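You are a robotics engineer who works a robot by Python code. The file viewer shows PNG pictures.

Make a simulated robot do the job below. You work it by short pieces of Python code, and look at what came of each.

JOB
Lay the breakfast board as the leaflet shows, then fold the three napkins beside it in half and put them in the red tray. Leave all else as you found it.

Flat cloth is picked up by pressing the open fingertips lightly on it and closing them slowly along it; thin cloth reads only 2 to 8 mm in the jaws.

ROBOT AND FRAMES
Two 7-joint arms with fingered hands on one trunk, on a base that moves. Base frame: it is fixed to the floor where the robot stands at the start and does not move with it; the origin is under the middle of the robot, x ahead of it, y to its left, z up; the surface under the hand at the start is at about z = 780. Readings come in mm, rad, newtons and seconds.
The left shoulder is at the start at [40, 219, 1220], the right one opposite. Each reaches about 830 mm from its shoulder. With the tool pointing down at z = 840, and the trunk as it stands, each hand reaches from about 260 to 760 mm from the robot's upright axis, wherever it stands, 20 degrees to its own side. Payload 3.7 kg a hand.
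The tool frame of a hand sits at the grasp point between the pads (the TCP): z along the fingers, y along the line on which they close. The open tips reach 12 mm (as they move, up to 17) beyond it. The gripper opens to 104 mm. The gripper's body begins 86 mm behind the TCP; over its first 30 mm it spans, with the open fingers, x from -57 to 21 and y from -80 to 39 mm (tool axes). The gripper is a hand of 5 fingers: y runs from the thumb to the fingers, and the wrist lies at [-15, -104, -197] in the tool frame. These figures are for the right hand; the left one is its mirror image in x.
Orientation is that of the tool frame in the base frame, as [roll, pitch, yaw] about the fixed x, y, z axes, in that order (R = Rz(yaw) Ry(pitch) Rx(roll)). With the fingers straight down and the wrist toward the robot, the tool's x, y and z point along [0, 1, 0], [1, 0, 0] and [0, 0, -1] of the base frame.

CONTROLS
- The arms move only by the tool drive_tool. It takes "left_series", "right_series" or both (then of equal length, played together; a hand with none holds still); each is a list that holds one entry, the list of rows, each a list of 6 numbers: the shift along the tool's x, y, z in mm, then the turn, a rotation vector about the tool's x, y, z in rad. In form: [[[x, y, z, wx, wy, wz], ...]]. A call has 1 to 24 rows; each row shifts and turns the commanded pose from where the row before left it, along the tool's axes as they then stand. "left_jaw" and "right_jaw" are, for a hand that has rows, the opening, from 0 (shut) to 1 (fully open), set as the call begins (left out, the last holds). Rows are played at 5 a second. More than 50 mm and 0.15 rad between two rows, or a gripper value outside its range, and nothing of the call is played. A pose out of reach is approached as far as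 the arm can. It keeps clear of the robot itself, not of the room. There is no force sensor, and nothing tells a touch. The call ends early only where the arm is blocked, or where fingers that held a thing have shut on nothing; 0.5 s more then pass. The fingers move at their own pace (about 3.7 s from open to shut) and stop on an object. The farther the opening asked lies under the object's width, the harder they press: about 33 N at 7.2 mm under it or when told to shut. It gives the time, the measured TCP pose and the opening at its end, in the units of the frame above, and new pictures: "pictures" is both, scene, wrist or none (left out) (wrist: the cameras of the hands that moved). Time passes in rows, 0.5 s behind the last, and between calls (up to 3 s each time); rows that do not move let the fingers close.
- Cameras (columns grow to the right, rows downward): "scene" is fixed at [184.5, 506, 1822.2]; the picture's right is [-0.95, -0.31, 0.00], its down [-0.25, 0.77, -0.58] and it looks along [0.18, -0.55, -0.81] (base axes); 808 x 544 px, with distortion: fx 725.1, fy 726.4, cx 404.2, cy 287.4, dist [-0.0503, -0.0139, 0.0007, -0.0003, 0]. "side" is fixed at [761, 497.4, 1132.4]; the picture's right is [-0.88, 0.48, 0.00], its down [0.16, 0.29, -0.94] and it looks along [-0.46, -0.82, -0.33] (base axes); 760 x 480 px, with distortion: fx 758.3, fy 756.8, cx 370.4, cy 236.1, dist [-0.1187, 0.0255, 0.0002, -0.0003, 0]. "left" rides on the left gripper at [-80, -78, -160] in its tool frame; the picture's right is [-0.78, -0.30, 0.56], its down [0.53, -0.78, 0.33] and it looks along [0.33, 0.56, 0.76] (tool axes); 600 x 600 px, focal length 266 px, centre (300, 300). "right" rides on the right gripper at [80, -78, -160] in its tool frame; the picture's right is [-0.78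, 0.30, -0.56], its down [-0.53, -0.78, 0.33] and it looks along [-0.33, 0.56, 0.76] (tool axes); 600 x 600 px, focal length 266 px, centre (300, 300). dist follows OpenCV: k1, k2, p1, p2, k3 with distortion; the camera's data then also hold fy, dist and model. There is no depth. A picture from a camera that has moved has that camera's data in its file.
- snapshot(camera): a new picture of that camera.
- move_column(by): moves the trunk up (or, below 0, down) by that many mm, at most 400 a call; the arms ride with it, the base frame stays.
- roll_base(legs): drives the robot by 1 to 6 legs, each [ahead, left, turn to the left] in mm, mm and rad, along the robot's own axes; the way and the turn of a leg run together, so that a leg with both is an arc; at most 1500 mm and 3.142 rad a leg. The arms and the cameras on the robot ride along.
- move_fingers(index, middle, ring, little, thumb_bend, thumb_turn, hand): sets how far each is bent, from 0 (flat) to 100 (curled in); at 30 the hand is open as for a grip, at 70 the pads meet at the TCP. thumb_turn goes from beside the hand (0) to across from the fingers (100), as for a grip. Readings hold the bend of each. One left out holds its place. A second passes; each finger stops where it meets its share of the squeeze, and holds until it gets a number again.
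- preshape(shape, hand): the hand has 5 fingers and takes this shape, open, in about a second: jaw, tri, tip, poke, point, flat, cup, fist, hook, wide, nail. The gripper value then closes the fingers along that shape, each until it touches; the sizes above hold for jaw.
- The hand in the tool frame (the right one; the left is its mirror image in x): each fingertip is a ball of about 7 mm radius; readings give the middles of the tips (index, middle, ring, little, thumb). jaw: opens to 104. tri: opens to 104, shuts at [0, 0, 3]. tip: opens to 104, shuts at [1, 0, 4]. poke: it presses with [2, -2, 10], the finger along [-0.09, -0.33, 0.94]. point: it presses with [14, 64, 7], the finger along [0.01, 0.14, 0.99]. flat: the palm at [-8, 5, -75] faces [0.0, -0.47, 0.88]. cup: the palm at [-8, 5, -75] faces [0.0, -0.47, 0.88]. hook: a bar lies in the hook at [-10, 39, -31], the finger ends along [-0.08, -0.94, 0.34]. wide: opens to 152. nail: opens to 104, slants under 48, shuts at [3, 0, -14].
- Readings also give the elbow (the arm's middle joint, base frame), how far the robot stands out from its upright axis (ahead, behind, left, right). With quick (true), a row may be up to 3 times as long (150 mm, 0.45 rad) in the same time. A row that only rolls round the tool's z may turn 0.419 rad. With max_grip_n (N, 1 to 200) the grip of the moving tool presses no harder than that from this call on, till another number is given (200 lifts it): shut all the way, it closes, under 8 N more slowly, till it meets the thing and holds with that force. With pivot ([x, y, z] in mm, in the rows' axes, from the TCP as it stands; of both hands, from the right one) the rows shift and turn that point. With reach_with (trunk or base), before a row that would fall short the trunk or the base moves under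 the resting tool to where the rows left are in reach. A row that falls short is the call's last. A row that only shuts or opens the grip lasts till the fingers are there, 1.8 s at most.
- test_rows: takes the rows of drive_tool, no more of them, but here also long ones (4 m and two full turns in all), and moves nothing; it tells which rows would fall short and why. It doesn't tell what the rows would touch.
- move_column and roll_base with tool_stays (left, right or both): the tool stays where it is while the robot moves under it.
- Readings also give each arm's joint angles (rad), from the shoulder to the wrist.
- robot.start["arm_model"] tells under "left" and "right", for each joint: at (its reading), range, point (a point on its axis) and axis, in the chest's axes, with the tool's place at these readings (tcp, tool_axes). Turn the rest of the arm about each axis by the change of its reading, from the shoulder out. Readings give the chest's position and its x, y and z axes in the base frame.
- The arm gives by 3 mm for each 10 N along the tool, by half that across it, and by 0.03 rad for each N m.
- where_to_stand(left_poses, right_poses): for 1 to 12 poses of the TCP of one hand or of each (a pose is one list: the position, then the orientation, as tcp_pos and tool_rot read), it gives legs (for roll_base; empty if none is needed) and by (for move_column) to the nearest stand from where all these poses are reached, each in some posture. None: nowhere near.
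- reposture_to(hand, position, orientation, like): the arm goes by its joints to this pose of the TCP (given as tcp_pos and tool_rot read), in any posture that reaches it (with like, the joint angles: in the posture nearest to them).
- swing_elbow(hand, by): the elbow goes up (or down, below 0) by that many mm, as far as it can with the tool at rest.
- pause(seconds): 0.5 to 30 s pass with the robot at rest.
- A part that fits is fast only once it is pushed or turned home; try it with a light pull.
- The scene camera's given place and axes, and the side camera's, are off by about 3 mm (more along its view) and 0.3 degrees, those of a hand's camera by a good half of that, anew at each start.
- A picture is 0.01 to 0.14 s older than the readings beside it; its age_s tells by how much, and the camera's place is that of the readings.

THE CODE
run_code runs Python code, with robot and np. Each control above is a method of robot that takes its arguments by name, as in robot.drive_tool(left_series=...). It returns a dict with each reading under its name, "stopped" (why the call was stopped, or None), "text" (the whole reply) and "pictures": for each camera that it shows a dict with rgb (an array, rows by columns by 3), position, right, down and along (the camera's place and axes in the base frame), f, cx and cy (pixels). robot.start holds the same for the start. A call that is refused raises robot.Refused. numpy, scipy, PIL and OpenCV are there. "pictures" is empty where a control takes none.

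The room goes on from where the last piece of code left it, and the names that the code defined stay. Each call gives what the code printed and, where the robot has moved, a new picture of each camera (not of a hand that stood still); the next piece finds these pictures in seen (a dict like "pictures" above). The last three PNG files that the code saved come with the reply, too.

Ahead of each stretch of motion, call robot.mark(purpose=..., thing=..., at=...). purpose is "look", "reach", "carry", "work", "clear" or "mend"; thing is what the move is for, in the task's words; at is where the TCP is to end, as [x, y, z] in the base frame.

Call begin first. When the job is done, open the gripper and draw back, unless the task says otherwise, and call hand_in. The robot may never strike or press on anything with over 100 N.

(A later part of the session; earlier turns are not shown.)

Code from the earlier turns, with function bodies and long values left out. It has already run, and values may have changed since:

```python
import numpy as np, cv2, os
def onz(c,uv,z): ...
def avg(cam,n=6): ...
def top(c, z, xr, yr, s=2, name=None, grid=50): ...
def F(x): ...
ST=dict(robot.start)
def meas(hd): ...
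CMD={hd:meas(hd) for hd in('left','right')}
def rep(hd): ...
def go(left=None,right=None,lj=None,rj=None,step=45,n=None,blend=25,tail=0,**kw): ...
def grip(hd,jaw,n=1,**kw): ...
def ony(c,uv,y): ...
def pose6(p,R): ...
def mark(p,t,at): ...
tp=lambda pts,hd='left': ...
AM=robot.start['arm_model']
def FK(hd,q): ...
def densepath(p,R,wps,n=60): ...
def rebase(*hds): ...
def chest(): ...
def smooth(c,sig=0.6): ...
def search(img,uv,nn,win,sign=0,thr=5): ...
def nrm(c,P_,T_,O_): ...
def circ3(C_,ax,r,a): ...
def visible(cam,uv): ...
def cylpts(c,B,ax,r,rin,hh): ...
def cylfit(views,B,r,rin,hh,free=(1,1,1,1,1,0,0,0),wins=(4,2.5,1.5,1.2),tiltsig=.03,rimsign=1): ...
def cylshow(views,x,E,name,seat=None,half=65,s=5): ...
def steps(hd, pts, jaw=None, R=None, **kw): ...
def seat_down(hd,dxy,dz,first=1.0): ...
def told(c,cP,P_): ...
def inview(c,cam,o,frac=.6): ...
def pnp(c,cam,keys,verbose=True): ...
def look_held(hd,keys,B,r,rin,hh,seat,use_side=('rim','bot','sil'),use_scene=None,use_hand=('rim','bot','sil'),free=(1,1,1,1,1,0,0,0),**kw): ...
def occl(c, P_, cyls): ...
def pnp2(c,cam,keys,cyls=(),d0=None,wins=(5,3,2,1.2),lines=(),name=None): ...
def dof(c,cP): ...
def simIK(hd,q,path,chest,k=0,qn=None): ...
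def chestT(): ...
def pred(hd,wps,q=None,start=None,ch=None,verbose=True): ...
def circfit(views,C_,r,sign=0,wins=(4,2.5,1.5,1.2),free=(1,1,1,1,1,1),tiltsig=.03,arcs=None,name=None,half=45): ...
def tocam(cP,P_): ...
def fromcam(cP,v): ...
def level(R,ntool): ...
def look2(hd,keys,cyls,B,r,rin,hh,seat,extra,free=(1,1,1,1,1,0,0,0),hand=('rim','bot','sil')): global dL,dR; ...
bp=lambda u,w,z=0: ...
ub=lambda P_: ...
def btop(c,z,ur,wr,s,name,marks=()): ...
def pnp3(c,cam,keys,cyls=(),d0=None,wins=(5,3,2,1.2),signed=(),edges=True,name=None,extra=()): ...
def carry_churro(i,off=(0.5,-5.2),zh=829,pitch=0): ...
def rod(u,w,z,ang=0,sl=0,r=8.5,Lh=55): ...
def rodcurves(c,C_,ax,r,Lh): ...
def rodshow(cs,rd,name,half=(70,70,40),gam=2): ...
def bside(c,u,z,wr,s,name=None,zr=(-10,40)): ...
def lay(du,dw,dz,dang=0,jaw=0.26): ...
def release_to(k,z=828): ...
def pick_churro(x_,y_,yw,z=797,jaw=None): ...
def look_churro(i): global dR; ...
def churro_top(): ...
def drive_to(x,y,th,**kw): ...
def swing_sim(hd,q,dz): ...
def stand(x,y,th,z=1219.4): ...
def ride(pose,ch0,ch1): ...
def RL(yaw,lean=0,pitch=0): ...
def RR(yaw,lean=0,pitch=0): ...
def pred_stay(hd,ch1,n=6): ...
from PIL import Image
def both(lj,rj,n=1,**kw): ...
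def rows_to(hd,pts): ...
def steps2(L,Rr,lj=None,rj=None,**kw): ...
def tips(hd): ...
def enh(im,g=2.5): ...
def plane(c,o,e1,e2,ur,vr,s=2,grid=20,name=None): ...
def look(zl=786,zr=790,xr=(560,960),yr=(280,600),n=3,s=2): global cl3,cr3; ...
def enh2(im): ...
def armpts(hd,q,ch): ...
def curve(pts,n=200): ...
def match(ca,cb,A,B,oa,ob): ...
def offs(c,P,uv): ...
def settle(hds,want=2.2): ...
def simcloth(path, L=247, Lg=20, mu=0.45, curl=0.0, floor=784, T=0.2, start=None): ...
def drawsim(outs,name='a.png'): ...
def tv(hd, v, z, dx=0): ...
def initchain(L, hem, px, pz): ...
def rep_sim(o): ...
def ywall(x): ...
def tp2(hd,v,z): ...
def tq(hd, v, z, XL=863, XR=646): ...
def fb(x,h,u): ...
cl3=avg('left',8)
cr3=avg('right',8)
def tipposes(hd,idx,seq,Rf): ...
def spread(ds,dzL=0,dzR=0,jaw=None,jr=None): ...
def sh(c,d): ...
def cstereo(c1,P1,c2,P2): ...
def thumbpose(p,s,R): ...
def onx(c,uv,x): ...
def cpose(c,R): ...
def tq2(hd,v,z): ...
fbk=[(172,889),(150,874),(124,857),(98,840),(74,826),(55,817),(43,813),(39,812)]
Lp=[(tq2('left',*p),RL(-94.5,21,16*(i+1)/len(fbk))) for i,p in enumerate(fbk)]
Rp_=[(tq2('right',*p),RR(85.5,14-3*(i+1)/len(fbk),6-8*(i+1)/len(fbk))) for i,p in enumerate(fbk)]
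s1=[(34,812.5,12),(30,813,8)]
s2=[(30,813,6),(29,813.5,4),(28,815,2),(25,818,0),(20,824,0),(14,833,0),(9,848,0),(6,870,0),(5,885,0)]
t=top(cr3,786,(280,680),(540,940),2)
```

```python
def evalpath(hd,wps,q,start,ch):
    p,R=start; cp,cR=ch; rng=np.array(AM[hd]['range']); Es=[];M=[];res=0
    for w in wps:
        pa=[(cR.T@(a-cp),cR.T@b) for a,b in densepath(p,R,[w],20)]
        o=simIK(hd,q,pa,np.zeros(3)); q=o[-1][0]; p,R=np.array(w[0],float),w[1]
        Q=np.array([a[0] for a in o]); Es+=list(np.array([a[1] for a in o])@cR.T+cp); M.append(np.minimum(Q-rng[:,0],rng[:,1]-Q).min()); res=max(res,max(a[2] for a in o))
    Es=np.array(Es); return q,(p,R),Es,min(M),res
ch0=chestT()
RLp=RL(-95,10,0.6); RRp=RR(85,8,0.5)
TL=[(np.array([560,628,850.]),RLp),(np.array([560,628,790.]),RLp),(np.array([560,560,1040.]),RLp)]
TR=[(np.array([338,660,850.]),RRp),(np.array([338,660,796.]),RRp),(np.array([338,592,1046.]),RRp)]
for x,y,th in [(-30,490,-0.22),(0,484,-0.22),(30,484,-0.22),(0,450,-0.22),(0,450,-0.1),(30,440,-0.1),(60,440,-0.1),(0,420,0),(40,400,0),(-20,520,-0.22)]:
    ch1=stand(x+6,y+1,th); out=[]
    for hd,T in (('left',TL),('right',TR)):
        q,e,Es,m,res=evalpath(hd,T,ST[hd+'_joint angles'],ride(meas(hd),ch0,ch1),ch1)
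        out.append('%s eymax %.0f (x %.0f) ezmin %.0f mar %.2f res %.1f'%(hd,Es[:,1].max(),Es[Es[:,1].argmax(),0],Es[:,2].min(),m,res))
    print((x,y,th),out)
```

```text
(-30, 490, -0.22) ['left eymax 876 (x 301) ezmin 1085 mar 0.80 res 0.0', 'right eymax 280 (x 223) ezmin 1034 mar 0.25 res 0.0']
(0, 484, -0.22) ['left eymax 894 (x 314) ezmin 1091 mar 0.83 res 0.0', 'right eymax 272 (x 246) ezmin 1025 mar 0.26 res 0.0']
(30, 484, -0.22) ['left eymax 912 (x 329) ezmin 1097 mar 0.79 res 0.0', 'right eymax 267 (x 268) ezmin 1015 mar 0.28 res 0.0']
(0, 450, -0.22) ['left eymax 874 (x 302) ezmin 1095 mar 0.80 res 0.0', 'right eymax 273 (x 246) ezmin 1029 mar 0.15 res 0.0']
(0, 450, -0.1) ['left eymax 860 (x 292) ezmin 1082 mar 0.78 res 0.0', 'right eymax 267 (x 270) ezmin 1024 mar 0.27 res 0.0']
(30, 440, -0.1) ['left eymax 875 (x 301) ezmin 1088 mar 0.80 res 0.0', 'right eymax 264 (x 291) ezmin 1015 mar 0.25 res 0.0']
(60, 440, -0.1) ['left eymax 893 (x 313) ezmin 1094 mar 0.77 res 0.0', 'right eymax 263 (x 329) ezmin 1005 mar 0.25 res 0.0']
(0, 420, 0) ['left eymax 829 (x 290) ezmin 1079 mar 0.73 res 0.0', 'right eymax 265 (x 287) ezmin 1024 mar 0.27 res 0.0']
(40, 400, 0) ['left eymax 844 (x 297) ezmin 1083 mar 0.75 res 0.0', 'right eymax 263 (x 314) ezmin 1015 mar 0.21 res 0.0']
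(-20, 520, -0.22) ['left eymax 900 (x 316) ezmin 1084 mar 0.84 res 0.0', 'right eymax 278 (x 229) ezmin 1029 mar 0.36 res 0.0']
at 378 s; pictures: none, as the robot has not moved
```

```python
def yw2(x): return 329-0.078*(x-755)
XL3,XR3=869,652
def tr(hd,v,z):
    # v from the tray's right (-y) inner wall toward +y; z of the pinch (true) -> told TCP
    x=(XL3 if hd=='left' else XR3)+0.078*(v-80); y=yw2(x)+v
    return np.array((x,y-6-2,z+4) if hd=='left' else (x+5,y+8,z+9))
comb2=[(-40,1040),(-32,1012),(-2,1002),(30,993),(62,980),(92,964),(118,946),(140,925),(156,904),(164,888),(130,860),(78,812)]
for (x,y,th) in [(0,420,0),(-30,410,0.0),(-20,400,0.05),(-10,380,0.1),(-40,430,-0.03)]:
    ch1=stand(x+6,y+1,th); S={}
    for hd,T in (('left',TL),('right',TR)):
        q,e,Es,m,res=evalpath(hd,T,ST[hd+'_joint angles'],ride(meas(hd),ch0,ch1),ch1); S[hd]=(q,e)
        print((x,y,th),'%s eymax %.0f (x %.0f) ezmin %.0f mar %.2f res %.1f'%(hd,Es[:,1].max(),Es[Es[:,1].argmax(),0],Es[:,2].min(),m,res))
    if (x,y)==(-30,410):
        for b2 in [(210,484,-0.224),(207,450,-0.15),(205,420,-0.1),(205,400,-0.05)]:
            ch2=stand(b2[0]+6,b2[1]+1,b2[2])
            for hd,Rr in (('left',RL(-94.5,21,0)),('right',RR(85.5,12,3))):
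                st_=ride(S[hd][1],ch1,ch2)
                q,e,Es,m,res=evalpath(hd,[(tr(hd,*p),Rr) for p in comb2],S[hd][0],st_,ch2)
                print('    ',b2,hd,st_[0].round(),'ey %.0f..%.0f ezmin %.0f mar %.2f res %.1f'%(Es[:,1].min(),Es[:,1].max(),Es[:,2].min(),m,res))
```

```text
(0, 420, 0) left eymax 829 (x 290) ezmin 1079 mar 0.73 res 0.0
(0, 420, 0) right eymax 265 (x 287) ezmin 1024 mar 0.27 res 0.0
(-30, 410, 0.0) left eymax 797 (x 277) ezmin 1083 mar 0.58 res 0.0
(-30, 410, 0.0) right eymax 270 (x 261) ezmin 1036 mar 0.22 res 0.0
     (210, 484, -0.224) left [ 819.  501. 1040.] ey 586..786 ezmin 1089 mar 0.35 res 0.0
     (210, 484, -0.224) right [ 609.  581. 1046.] ey 24..212 ezmin 1035 mar 0.41 res 0.0
     (207, 450, -0.15) left [ 813.  511. 1040.] ey 570..780 ezmin 1091 mar 0.32 res 0.0
     (207, 450, -0.15) right [ 598.  576. 1046.] ey -2..200 ezmin 1035 mar 0.41 res 0.0
     (205, 420, -0.1) left [ 807.  511. 1040.] ey 560..768 ezmin 1094 mar 0.32 res 0.0
     (205, 420, -0.1) right [ 589.  565. 1046.] ey -21..186 ezmin 1035 mar 0.41 res 0.0
     (205, 400, -0.05) left [ 802.  521. 1040.] ey 547..765 ezmin 1101 mar 0.11 res 0.5
     (205, 400, -0.05) right [ 582.  564. 1046.] ey -34..183 ezmin 1036 mar 0.41 res 0.0
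(-20, 400, 0.05) left eymax 791 (x 275) ezmin 1083 mar 0.54 res 0.0
(-20, 400, 0.05) right eymax 267 (x 278) ezmin 1032 mar 0.24 res 0.0
(-10, 380, 0.1) left eymax 777 (x 271) ezmin 1085 mar 0.46 res 0.0
(-10, 380, 0.1) right eymax 265 (x 292) ezmin 1031 mar 0.23 res 0.0
(-40, 430, -0.03) left eymax 805 (x 280) ezmin 1083 mar 0.57 res 0.0
(-40, 430, -0.03) right eymax 273 (x 250) ezmin 1037 mar 0.25 res 0.0
at 378 s; pictures: none, as the robot has not moved
```

```python
mark('reach','white napkin',(560,630,792))
drive_to(-15,415,0.0)
wl=[(np.array([560,628,845.]),RLp)]; wr=[(np.array([338,656,850.]),RRp)]
pred('left',wl); pred('right',wr)
go(left=wl,right=wr,lj=0.55,rj=0.55,n=8)
print(ST['left_elbow'],ST['right_elbow'])
tips('left'); tips('right')
look(782,787,xr=(260,660),yr=(540,860),n=4)
Image.fromarray(np.hstack([cl3['rgb'],cr3['rgb']])).save('a.png')
```

```text
None [-12.8, 411.5, 0.002] [634.9, 565.5, 889.2] [425.6, 551.4, 894.9]
[560. 628. 845.] q [ 1.11  0.61 -1.27  0.94  1.92 -1.15 -1.63] elb [ 271.  802. 1104.] ey 774.0 802.0 ez 1104.0 margin j6 0.86 res 0.0
[338. 656. 850.] q [ 0.99 -0.13 -1.53  1.42  0.81 -0.95  0.07] elb [ 291.  259. 1051.] ey 143.0 259.0 ez 1051.0 margin j2 0.27 res 0.0
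left t 382.5 pos [560.2 627.8 844.1] err [ 0.2 -0.2 -0.9] [-0.    -0.001 -0.002] w 56.4 q [1.096, 0.614, -1.239, 0.958, 1.895, -1.15, -1.62] stop None
right t 382.5 pos [337.6 656.2 850.4] err [-0.4  0.2  0.4] [-0.    -0.001 -0.002] w 56.2 q [0.984, -0.129, -1.52, 1.435, 0.791, -0.962, 0.068] stop None
[267.9, 801.9, 1102.9] [287.9, 257.1, 1049.0]
left tool [[-0.3, 34.9, 4.0], [0.1, -37.1, 3.0]] base [[557.5, 593.0, 840.5], [564.1, 664.7, 840.8]]
right tool [[0.0, 35.0, 4.1], [0.2, -36.9, 3.6]] base [[341.3, 691.0, 846.6], [334.6, 619.5, 846.5]]
at 382 s; pictures: scene, right, left, side, b.png, a.png
```

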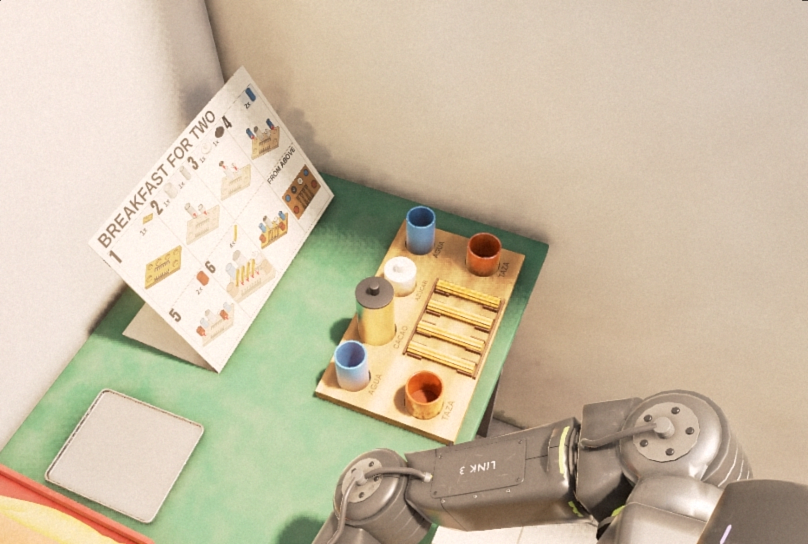

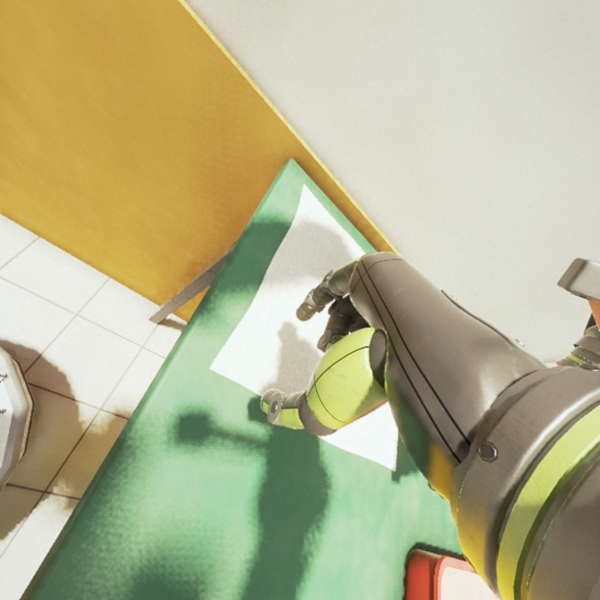

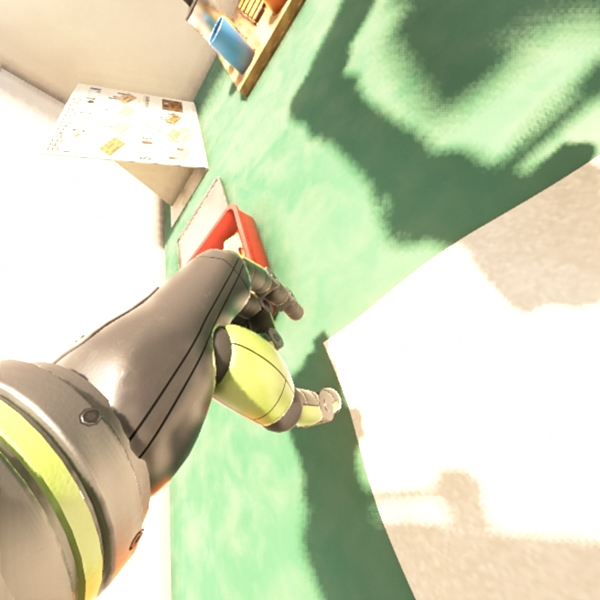

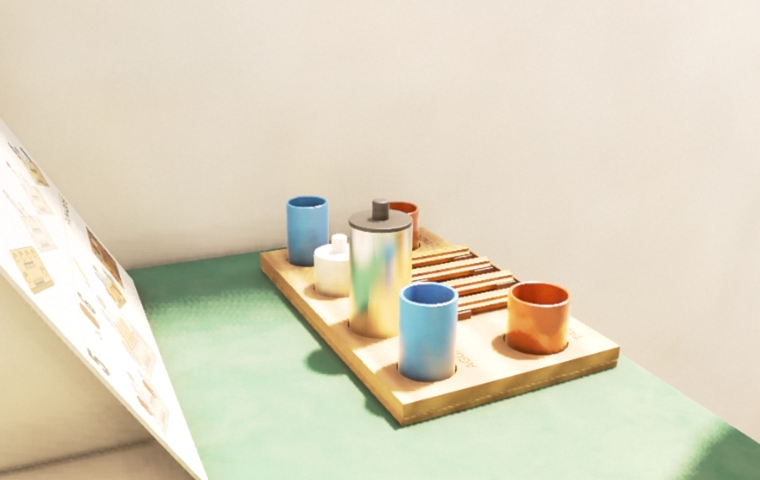

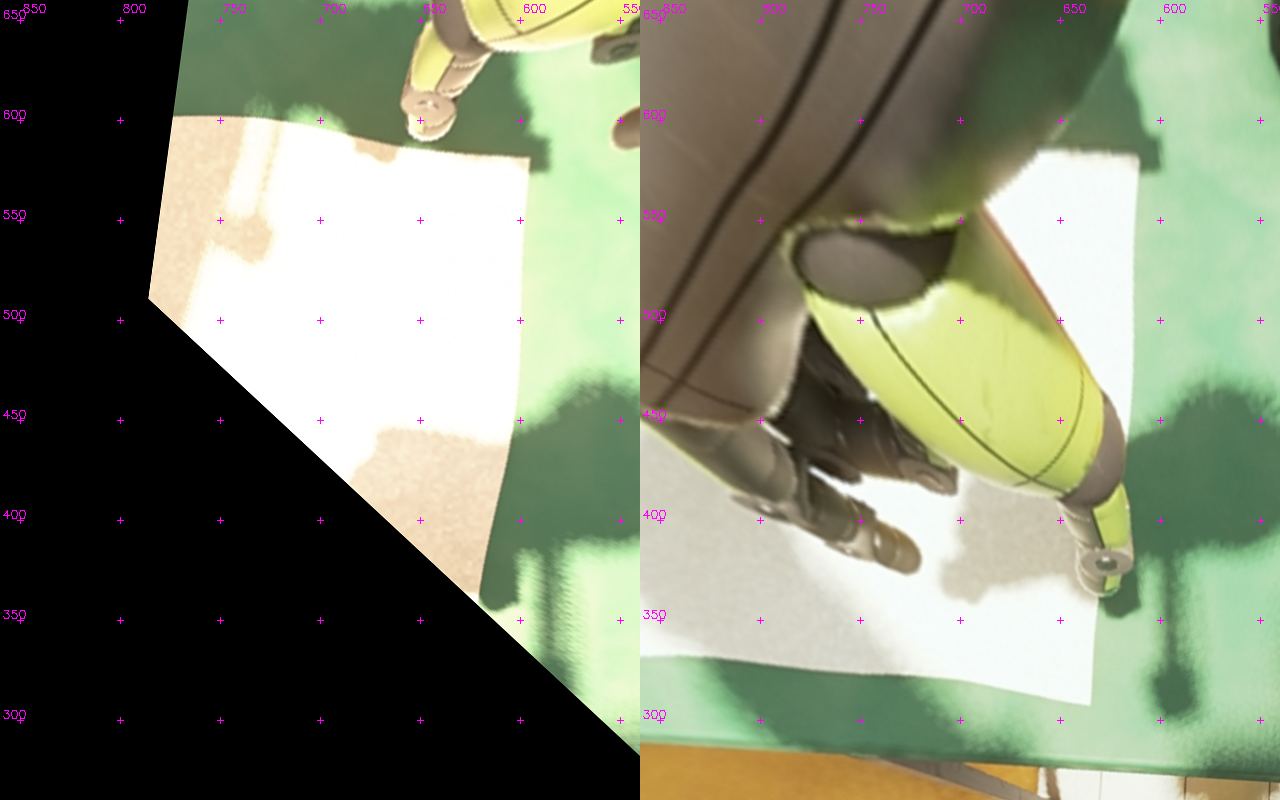

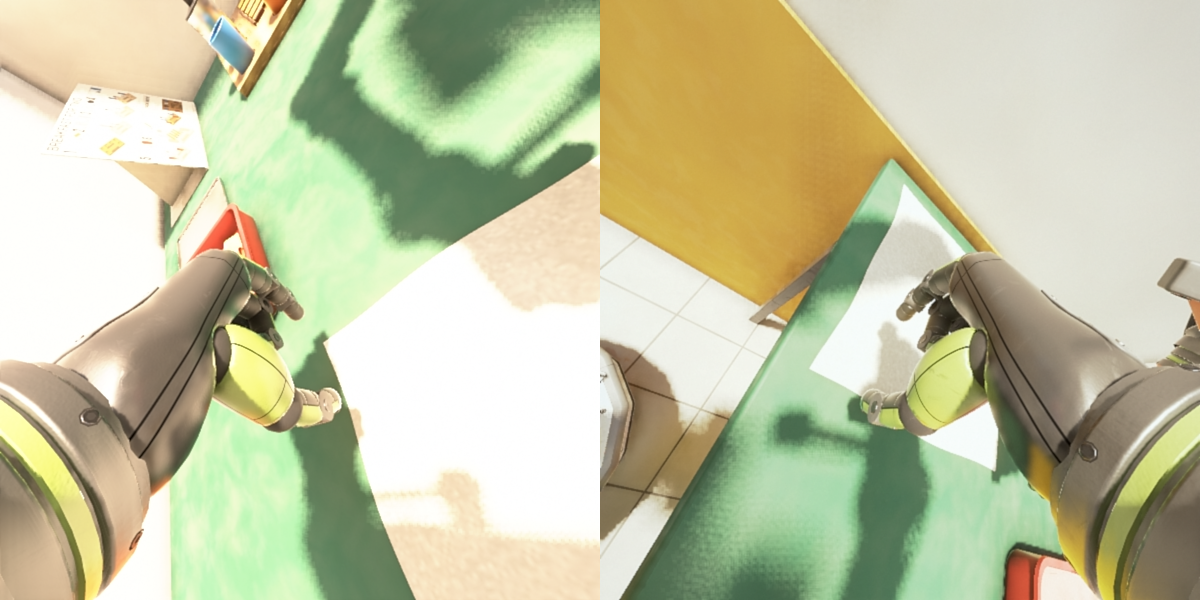

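```python
RRp=RR(84,8,0.5)
gl=np.array([558.7,638.8,790.5]); gr=np.array([336.5,677,796.5])
wl=[(gl+[0,0,14],RLp),(gl,RLp)]; wr=[(gr+[0,0,14],RRp),(gr,RRp)]
pred('left',wl); pred('right',wr)
mark('reach','white napkin',gl)
go(left=wl,right=wr,n=5,blend=10)
settle(['left','right'])
tips('left'); tips('right'); print(ST['left_elbow'])
look(782,787,xr=(260,660),yr=(540,860),n=2)
```

```text
[559. 639. 804.] q [ 1.04  0.56 -1.23  0.81  1.91 -1.14 -1.75] elb [ 271.  789. 1085.] ey 789.0 802.0 ez 1085.0 margin j4 0.78 res 0.0
[559. 639. 790.] q [ 1.03  0.53 -1.23  0.76  1.92 -1.13 -1.79] elb [ 272.  782. 1079.] ey 782.0 789.0 ez 1079.0 margin j4 0.72 res 0.0
[336. 677. 810.] q [ 0.92 -0.21 -1.56  1.26  0.75 -0.86  0.04] elb [ 273.  283. 1035.] ey 259.0 283.0 ez 1035.0 margin j2 0.19 res 0.0
[336. 677. 796.] q [ 0.9  -0.21 -1.57  1.22  0.75 -0.83  0.03] elb [ 269.  285. 1031.] ey 283.0 285.0 ez 1031.0 margin j2 0.19 res 0.0
left t 384.1 pos [558.8 638.8 791.5] err [0.1 0.  1. ] [-0.    -0.001 -0.001] w 57.2 q [1.023, 0.538, -1.211, 0.771, 1.906, -1.134, -1.782] stop None
right t 384.1 pos [336.4 677.9 798.7] err [-0.1  0.9  2.2] [ 0.006 -0.001  0.   ] w 55.8 q [0.913, -0.213, -1.583, 1.23, 0.752, -0.827, 0.042] stop None
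left t 384.8 pos [558.9 638.9 791.5] err [0.2 0.1 2.2] [ 0.002 -0.004  0.002] w 57.7 q [1.023, 0.538, -1.211, 0.77, 1.904, -1.134, -1.782] stop None
right t 384.8 pos [336.8 678.1 798.7] err [0.3 1.1 2.2] [ 0.004 -0.001 -0.002] w 56.4 q [0.913, -0.215, -1.583, 1.227, 0.752, -0.826, 0.042] stop None
left tool [[-0.3, 34.9, 4.0], [0.1, -37.1, 3.0]] base [[556.3, 604.1, 787.8], [562.7, 675.8, 788.3]]
right tool [[0.0, 35.0, 4.1], [-0.2, -36.3, 3.2]] base [[341.1, 712.9, 795.1], [333.6, 642.0, 795.1]]
[269.2, 781.0, 1080.0]
at 385 s; pictures: scene, right, left, side, b.png
```

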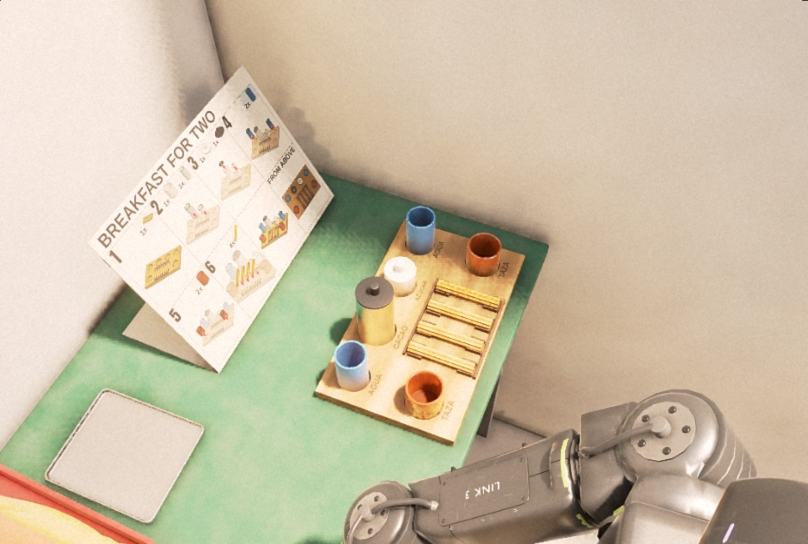

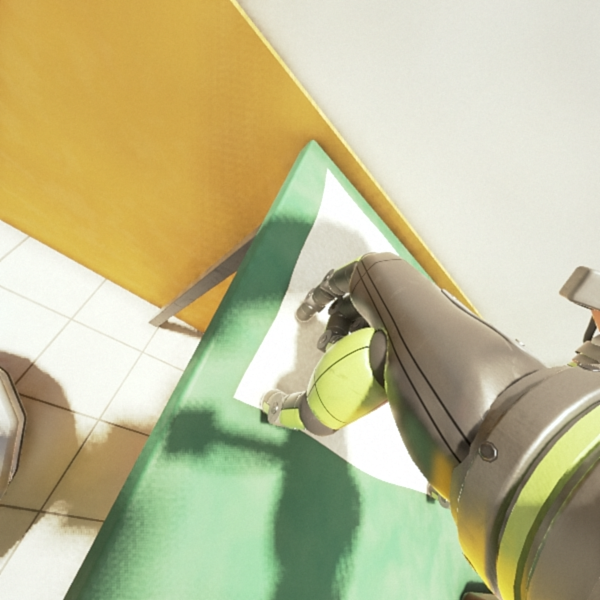

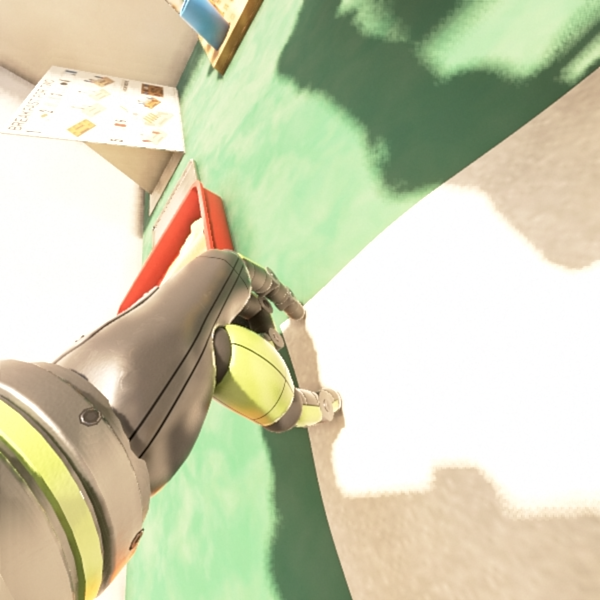

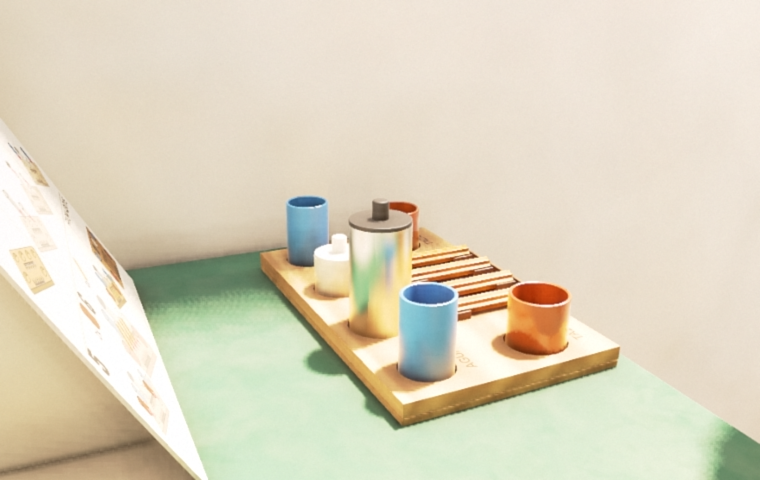

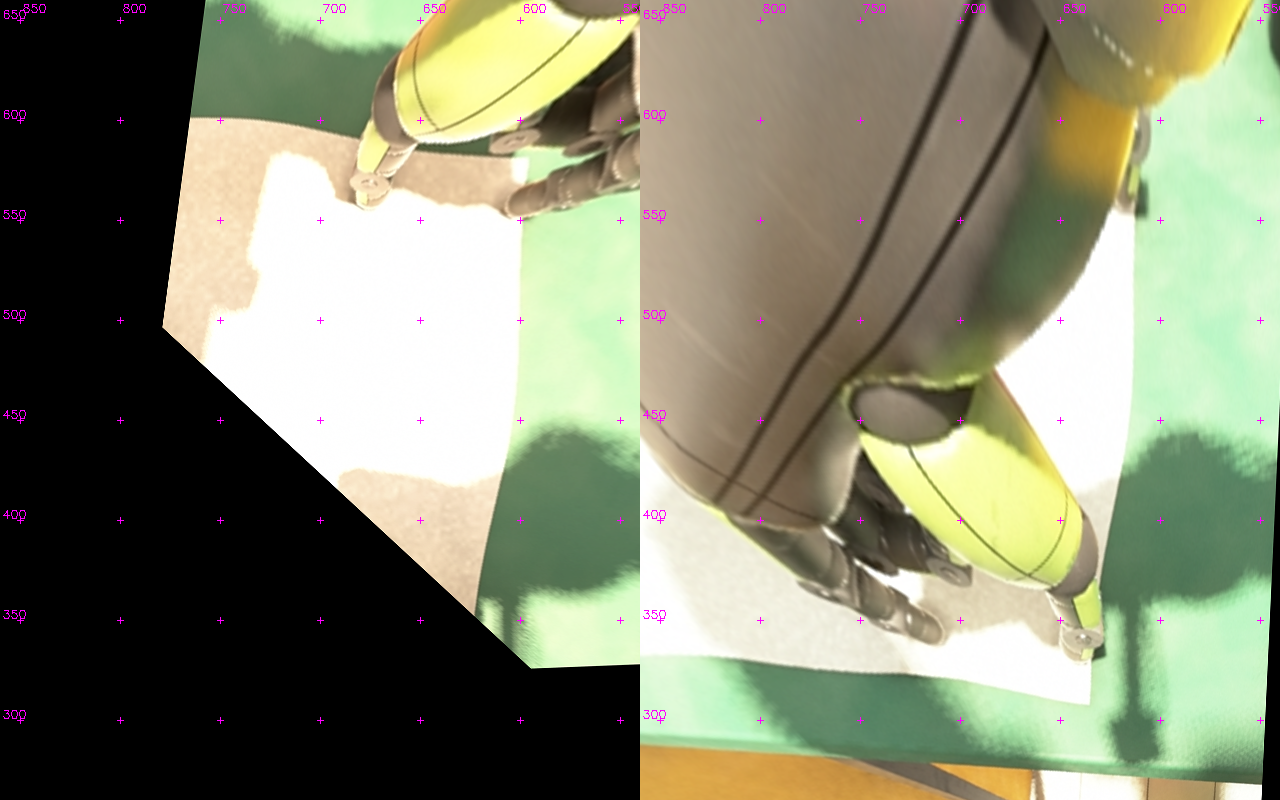

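```python
both(0.0,0.0,18,max_grip_n=7.3)
tips('left'); tips('right')
cl3=avg('left',3); cr3=avg('right',3)
Image.fromarray(np.hstack([enh(cl3['rgb'],1.5)[230:470,230:470],enh(cr3['rgb'],1.5)[230:470,170:410]])).resize((1680,840),Image.BICUBIC).save('a.png')
```

```text
left t 391.7 pos [559.2 639.9 790.7] err [0.5 1.1 1.4] [ 0.003 -0.004  0.002] w 2.0 q [1.023, 0.534, -1.211, 0.763, 1.902, -1.134, -1.784] stop None
right t 391.7 pos [335.7 679.2 799.3] err [-0.8  2.2  2.8] [ 0.002  0.001 -0.   ] w 0.0 q [0.915, -0.218, -1.583, 1.227, 0.756, -0.829, 0.042] stop None
left tool [[-2.6, -6.9, 0.5], [-0.2, -21.2, 1.4]] base [[557.3, 647.0, 789.7], [561.1, 661.0, 789.1]]
right tool [[2.6, 3.3, 3.4], [-0.2, -11.8, 2.9]] base [[334.0, 682.7, 795.6], [335.1, 667.4, 796.3]]
at 392 s; pictures: scene, right, left, side, a.png
```

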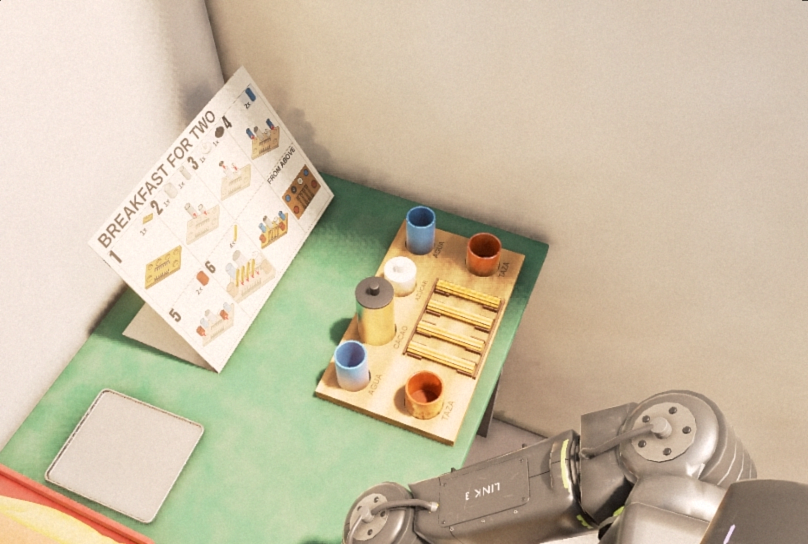

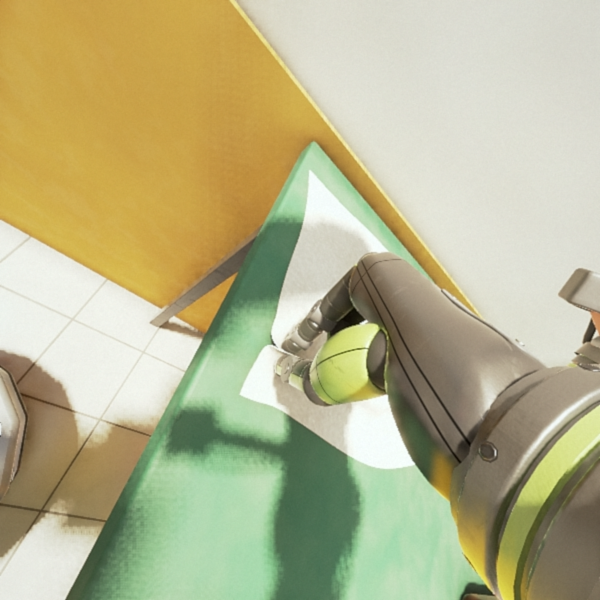

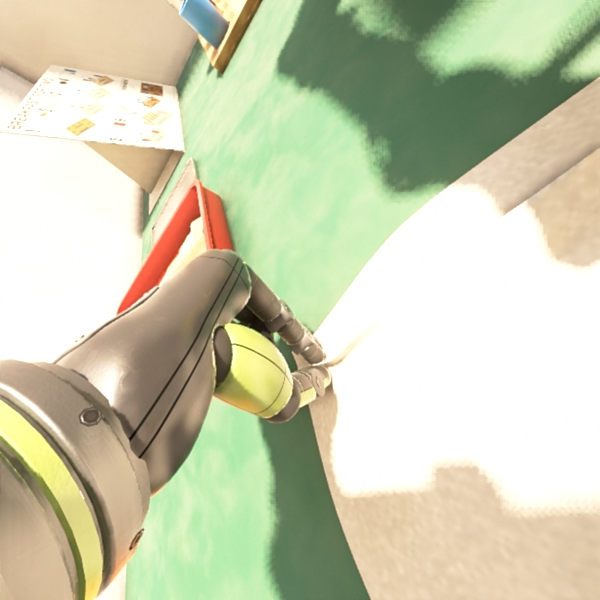

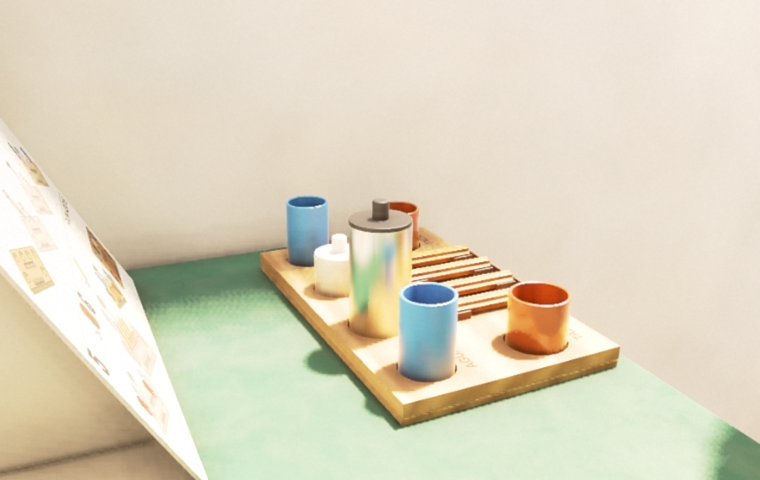

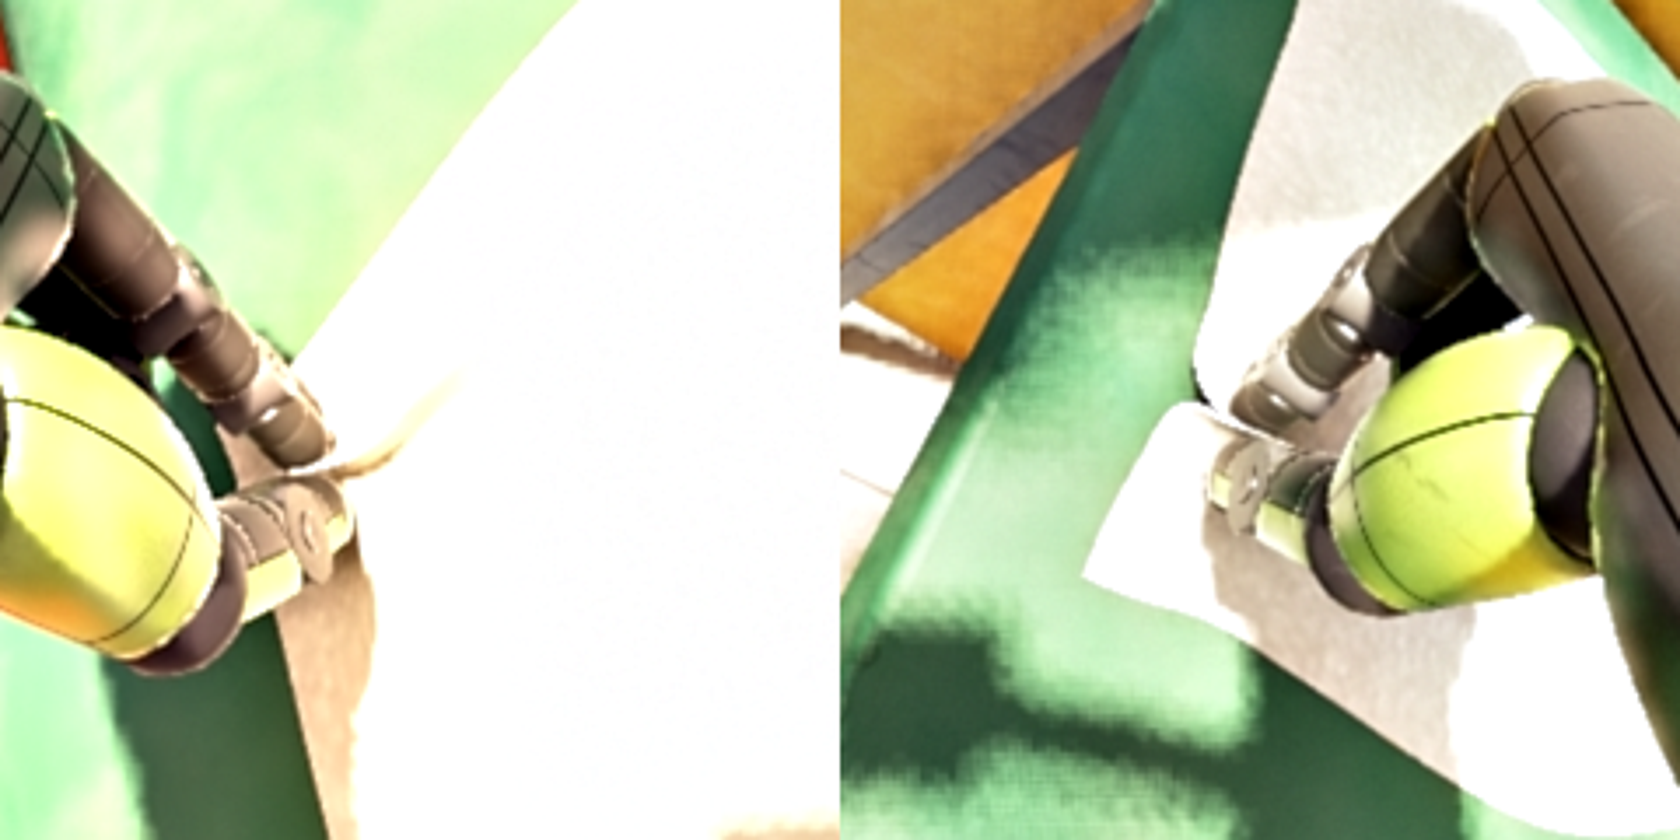

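```python
mark('carry','white napkin',(558,640,835))
L0=CMD['left'][0].copy(); R0=CMD['right'][0].copy()
dz=[1.5,3,5,10,20,32,44]
steps2([tuple(L0+[0,0,d]) for d in dz],[tuple(R0+[0,0,d]) for d in dz],lj=0.0,rj=0.0,max_grip_n=8.5)
tips('left'); tips('right')
cl3=avg('left',3); cr3=avg('right',3)
Image.fromarray(np.hstack([enh(cl3['rgb'],1.3)[230:470,230:470],enh(cr3['rgb'],1.3)[230:470,170:410]])).resize((1680,840),Image.BICUBIC).save('a.png')
```

```text
left t 393.6 pos [558.8 638.9 832.9] err [ 0.1  0.1 -0.4] [-0.    -0.003  0.   ] w 2.0 q [1.084, 0.616, -1.251, 0.922, 1.92, -1.145, -1.67] stop None
right t 393.6 pos [336.1 677.2 840.8] err [-0.4  0.2  0.3] [-0.     0.002 -0.002] w 0.0 q [0.972, -0.201, -1.538, 1.335, 0.775, -0.93, 0.08] stop None
left tool [[-3.1, -5.8, 0.4], [0.3, -19.6, 1.8]] base [[556.3, 644.9, 831.9], [561.1, 658.4, 831.0]]
right tool [[2.3, 3.4, 3.8], [0.1, -10.5, 4.3]] base [[334.7, 680.8, 836.7], [335.5, 666.7, 836.4]]
at 394 s; pictures: scene, right, left, side, a.png
```

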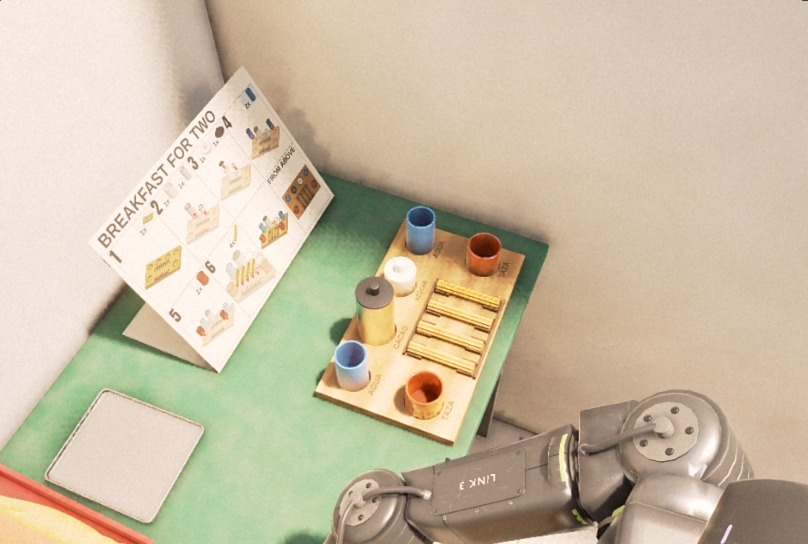

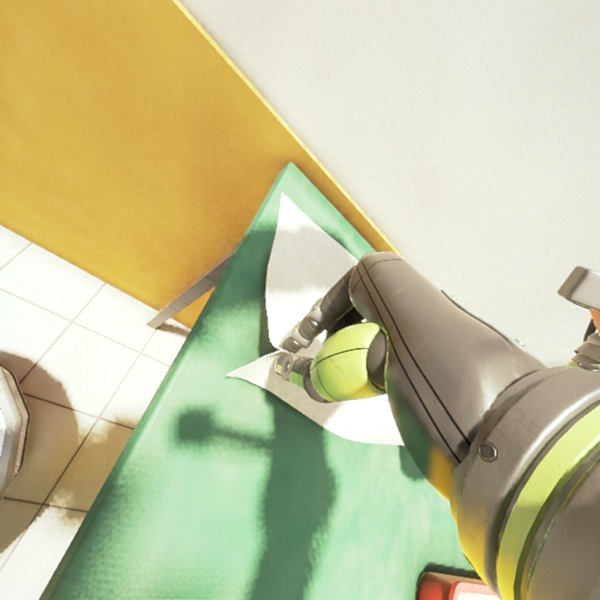

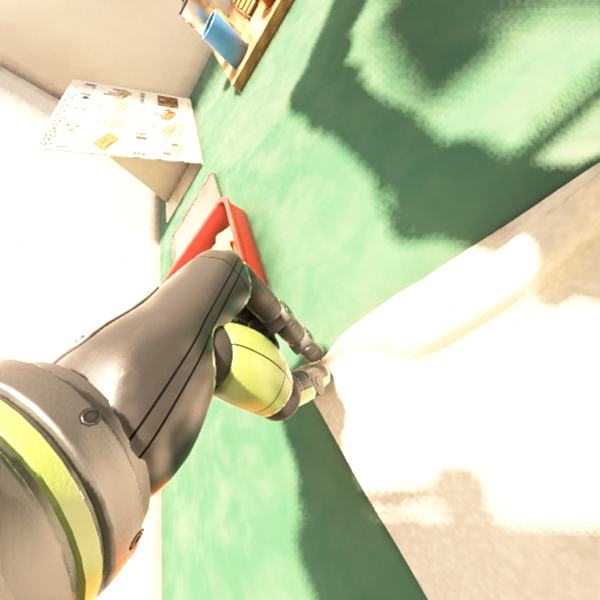

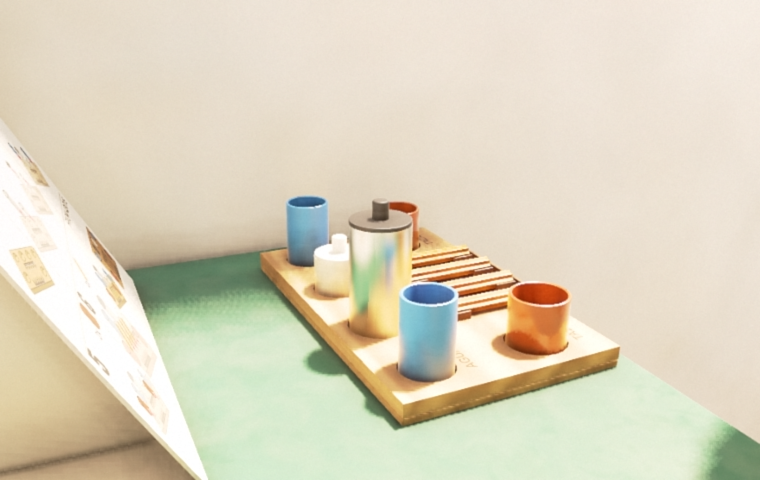

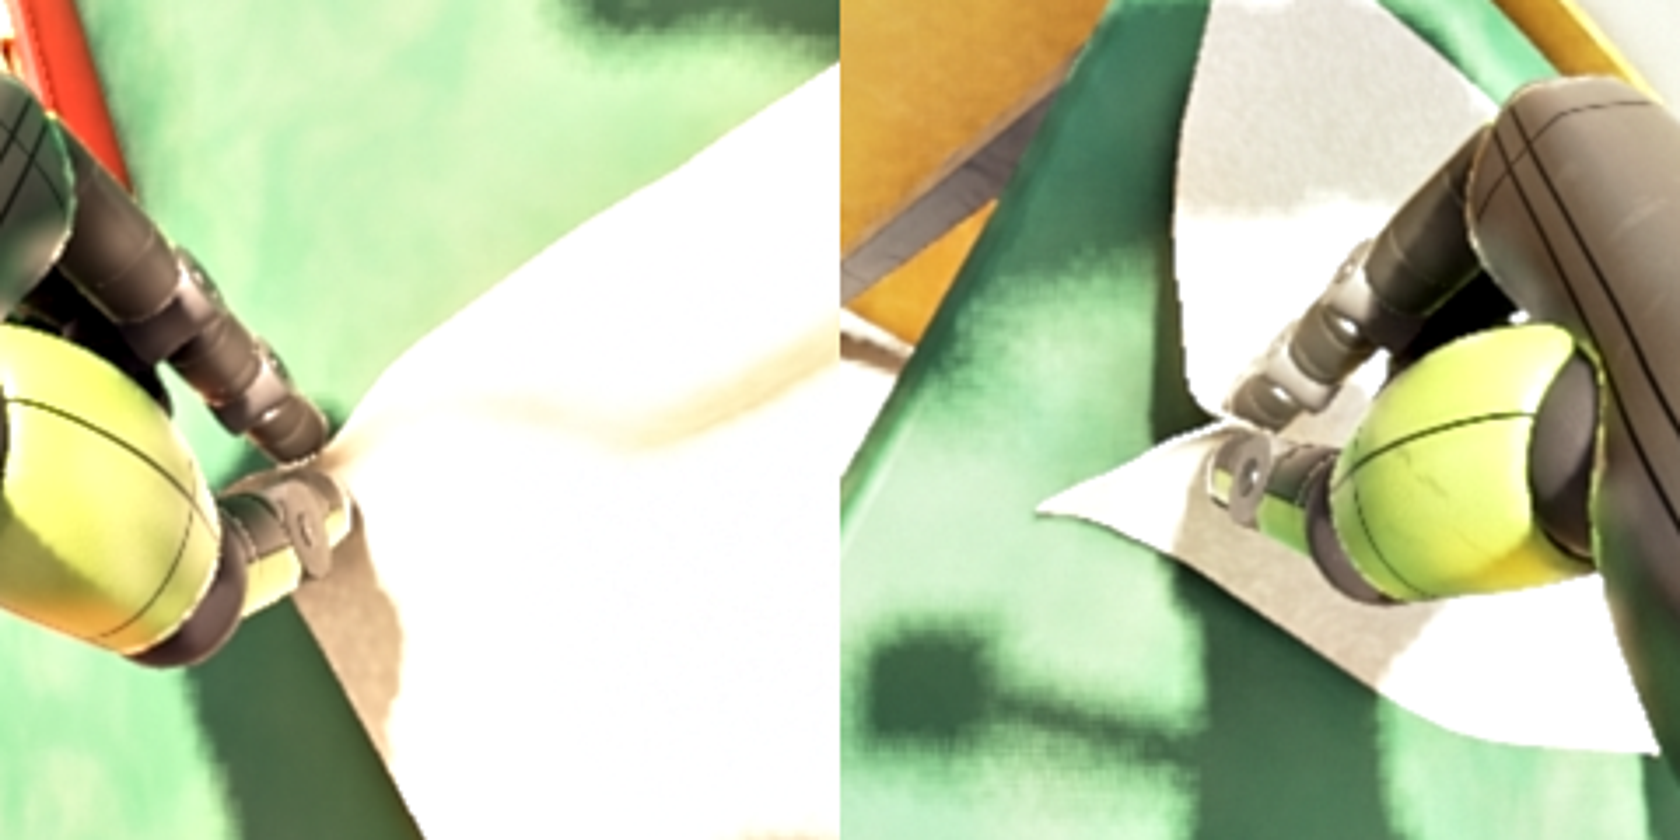

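```python
look(782,787,xr=(260,660),yr=(540,900),n=6)
Image.fromarray(np.hstack([cl3['rgb'][300:420,270:390],cr3['rgb'][300:420,215:335]])).resize((1680,840),Image.BICUBIC).save('a.png')
```

```text
at 394 s; pictures: b.png, a.png
```

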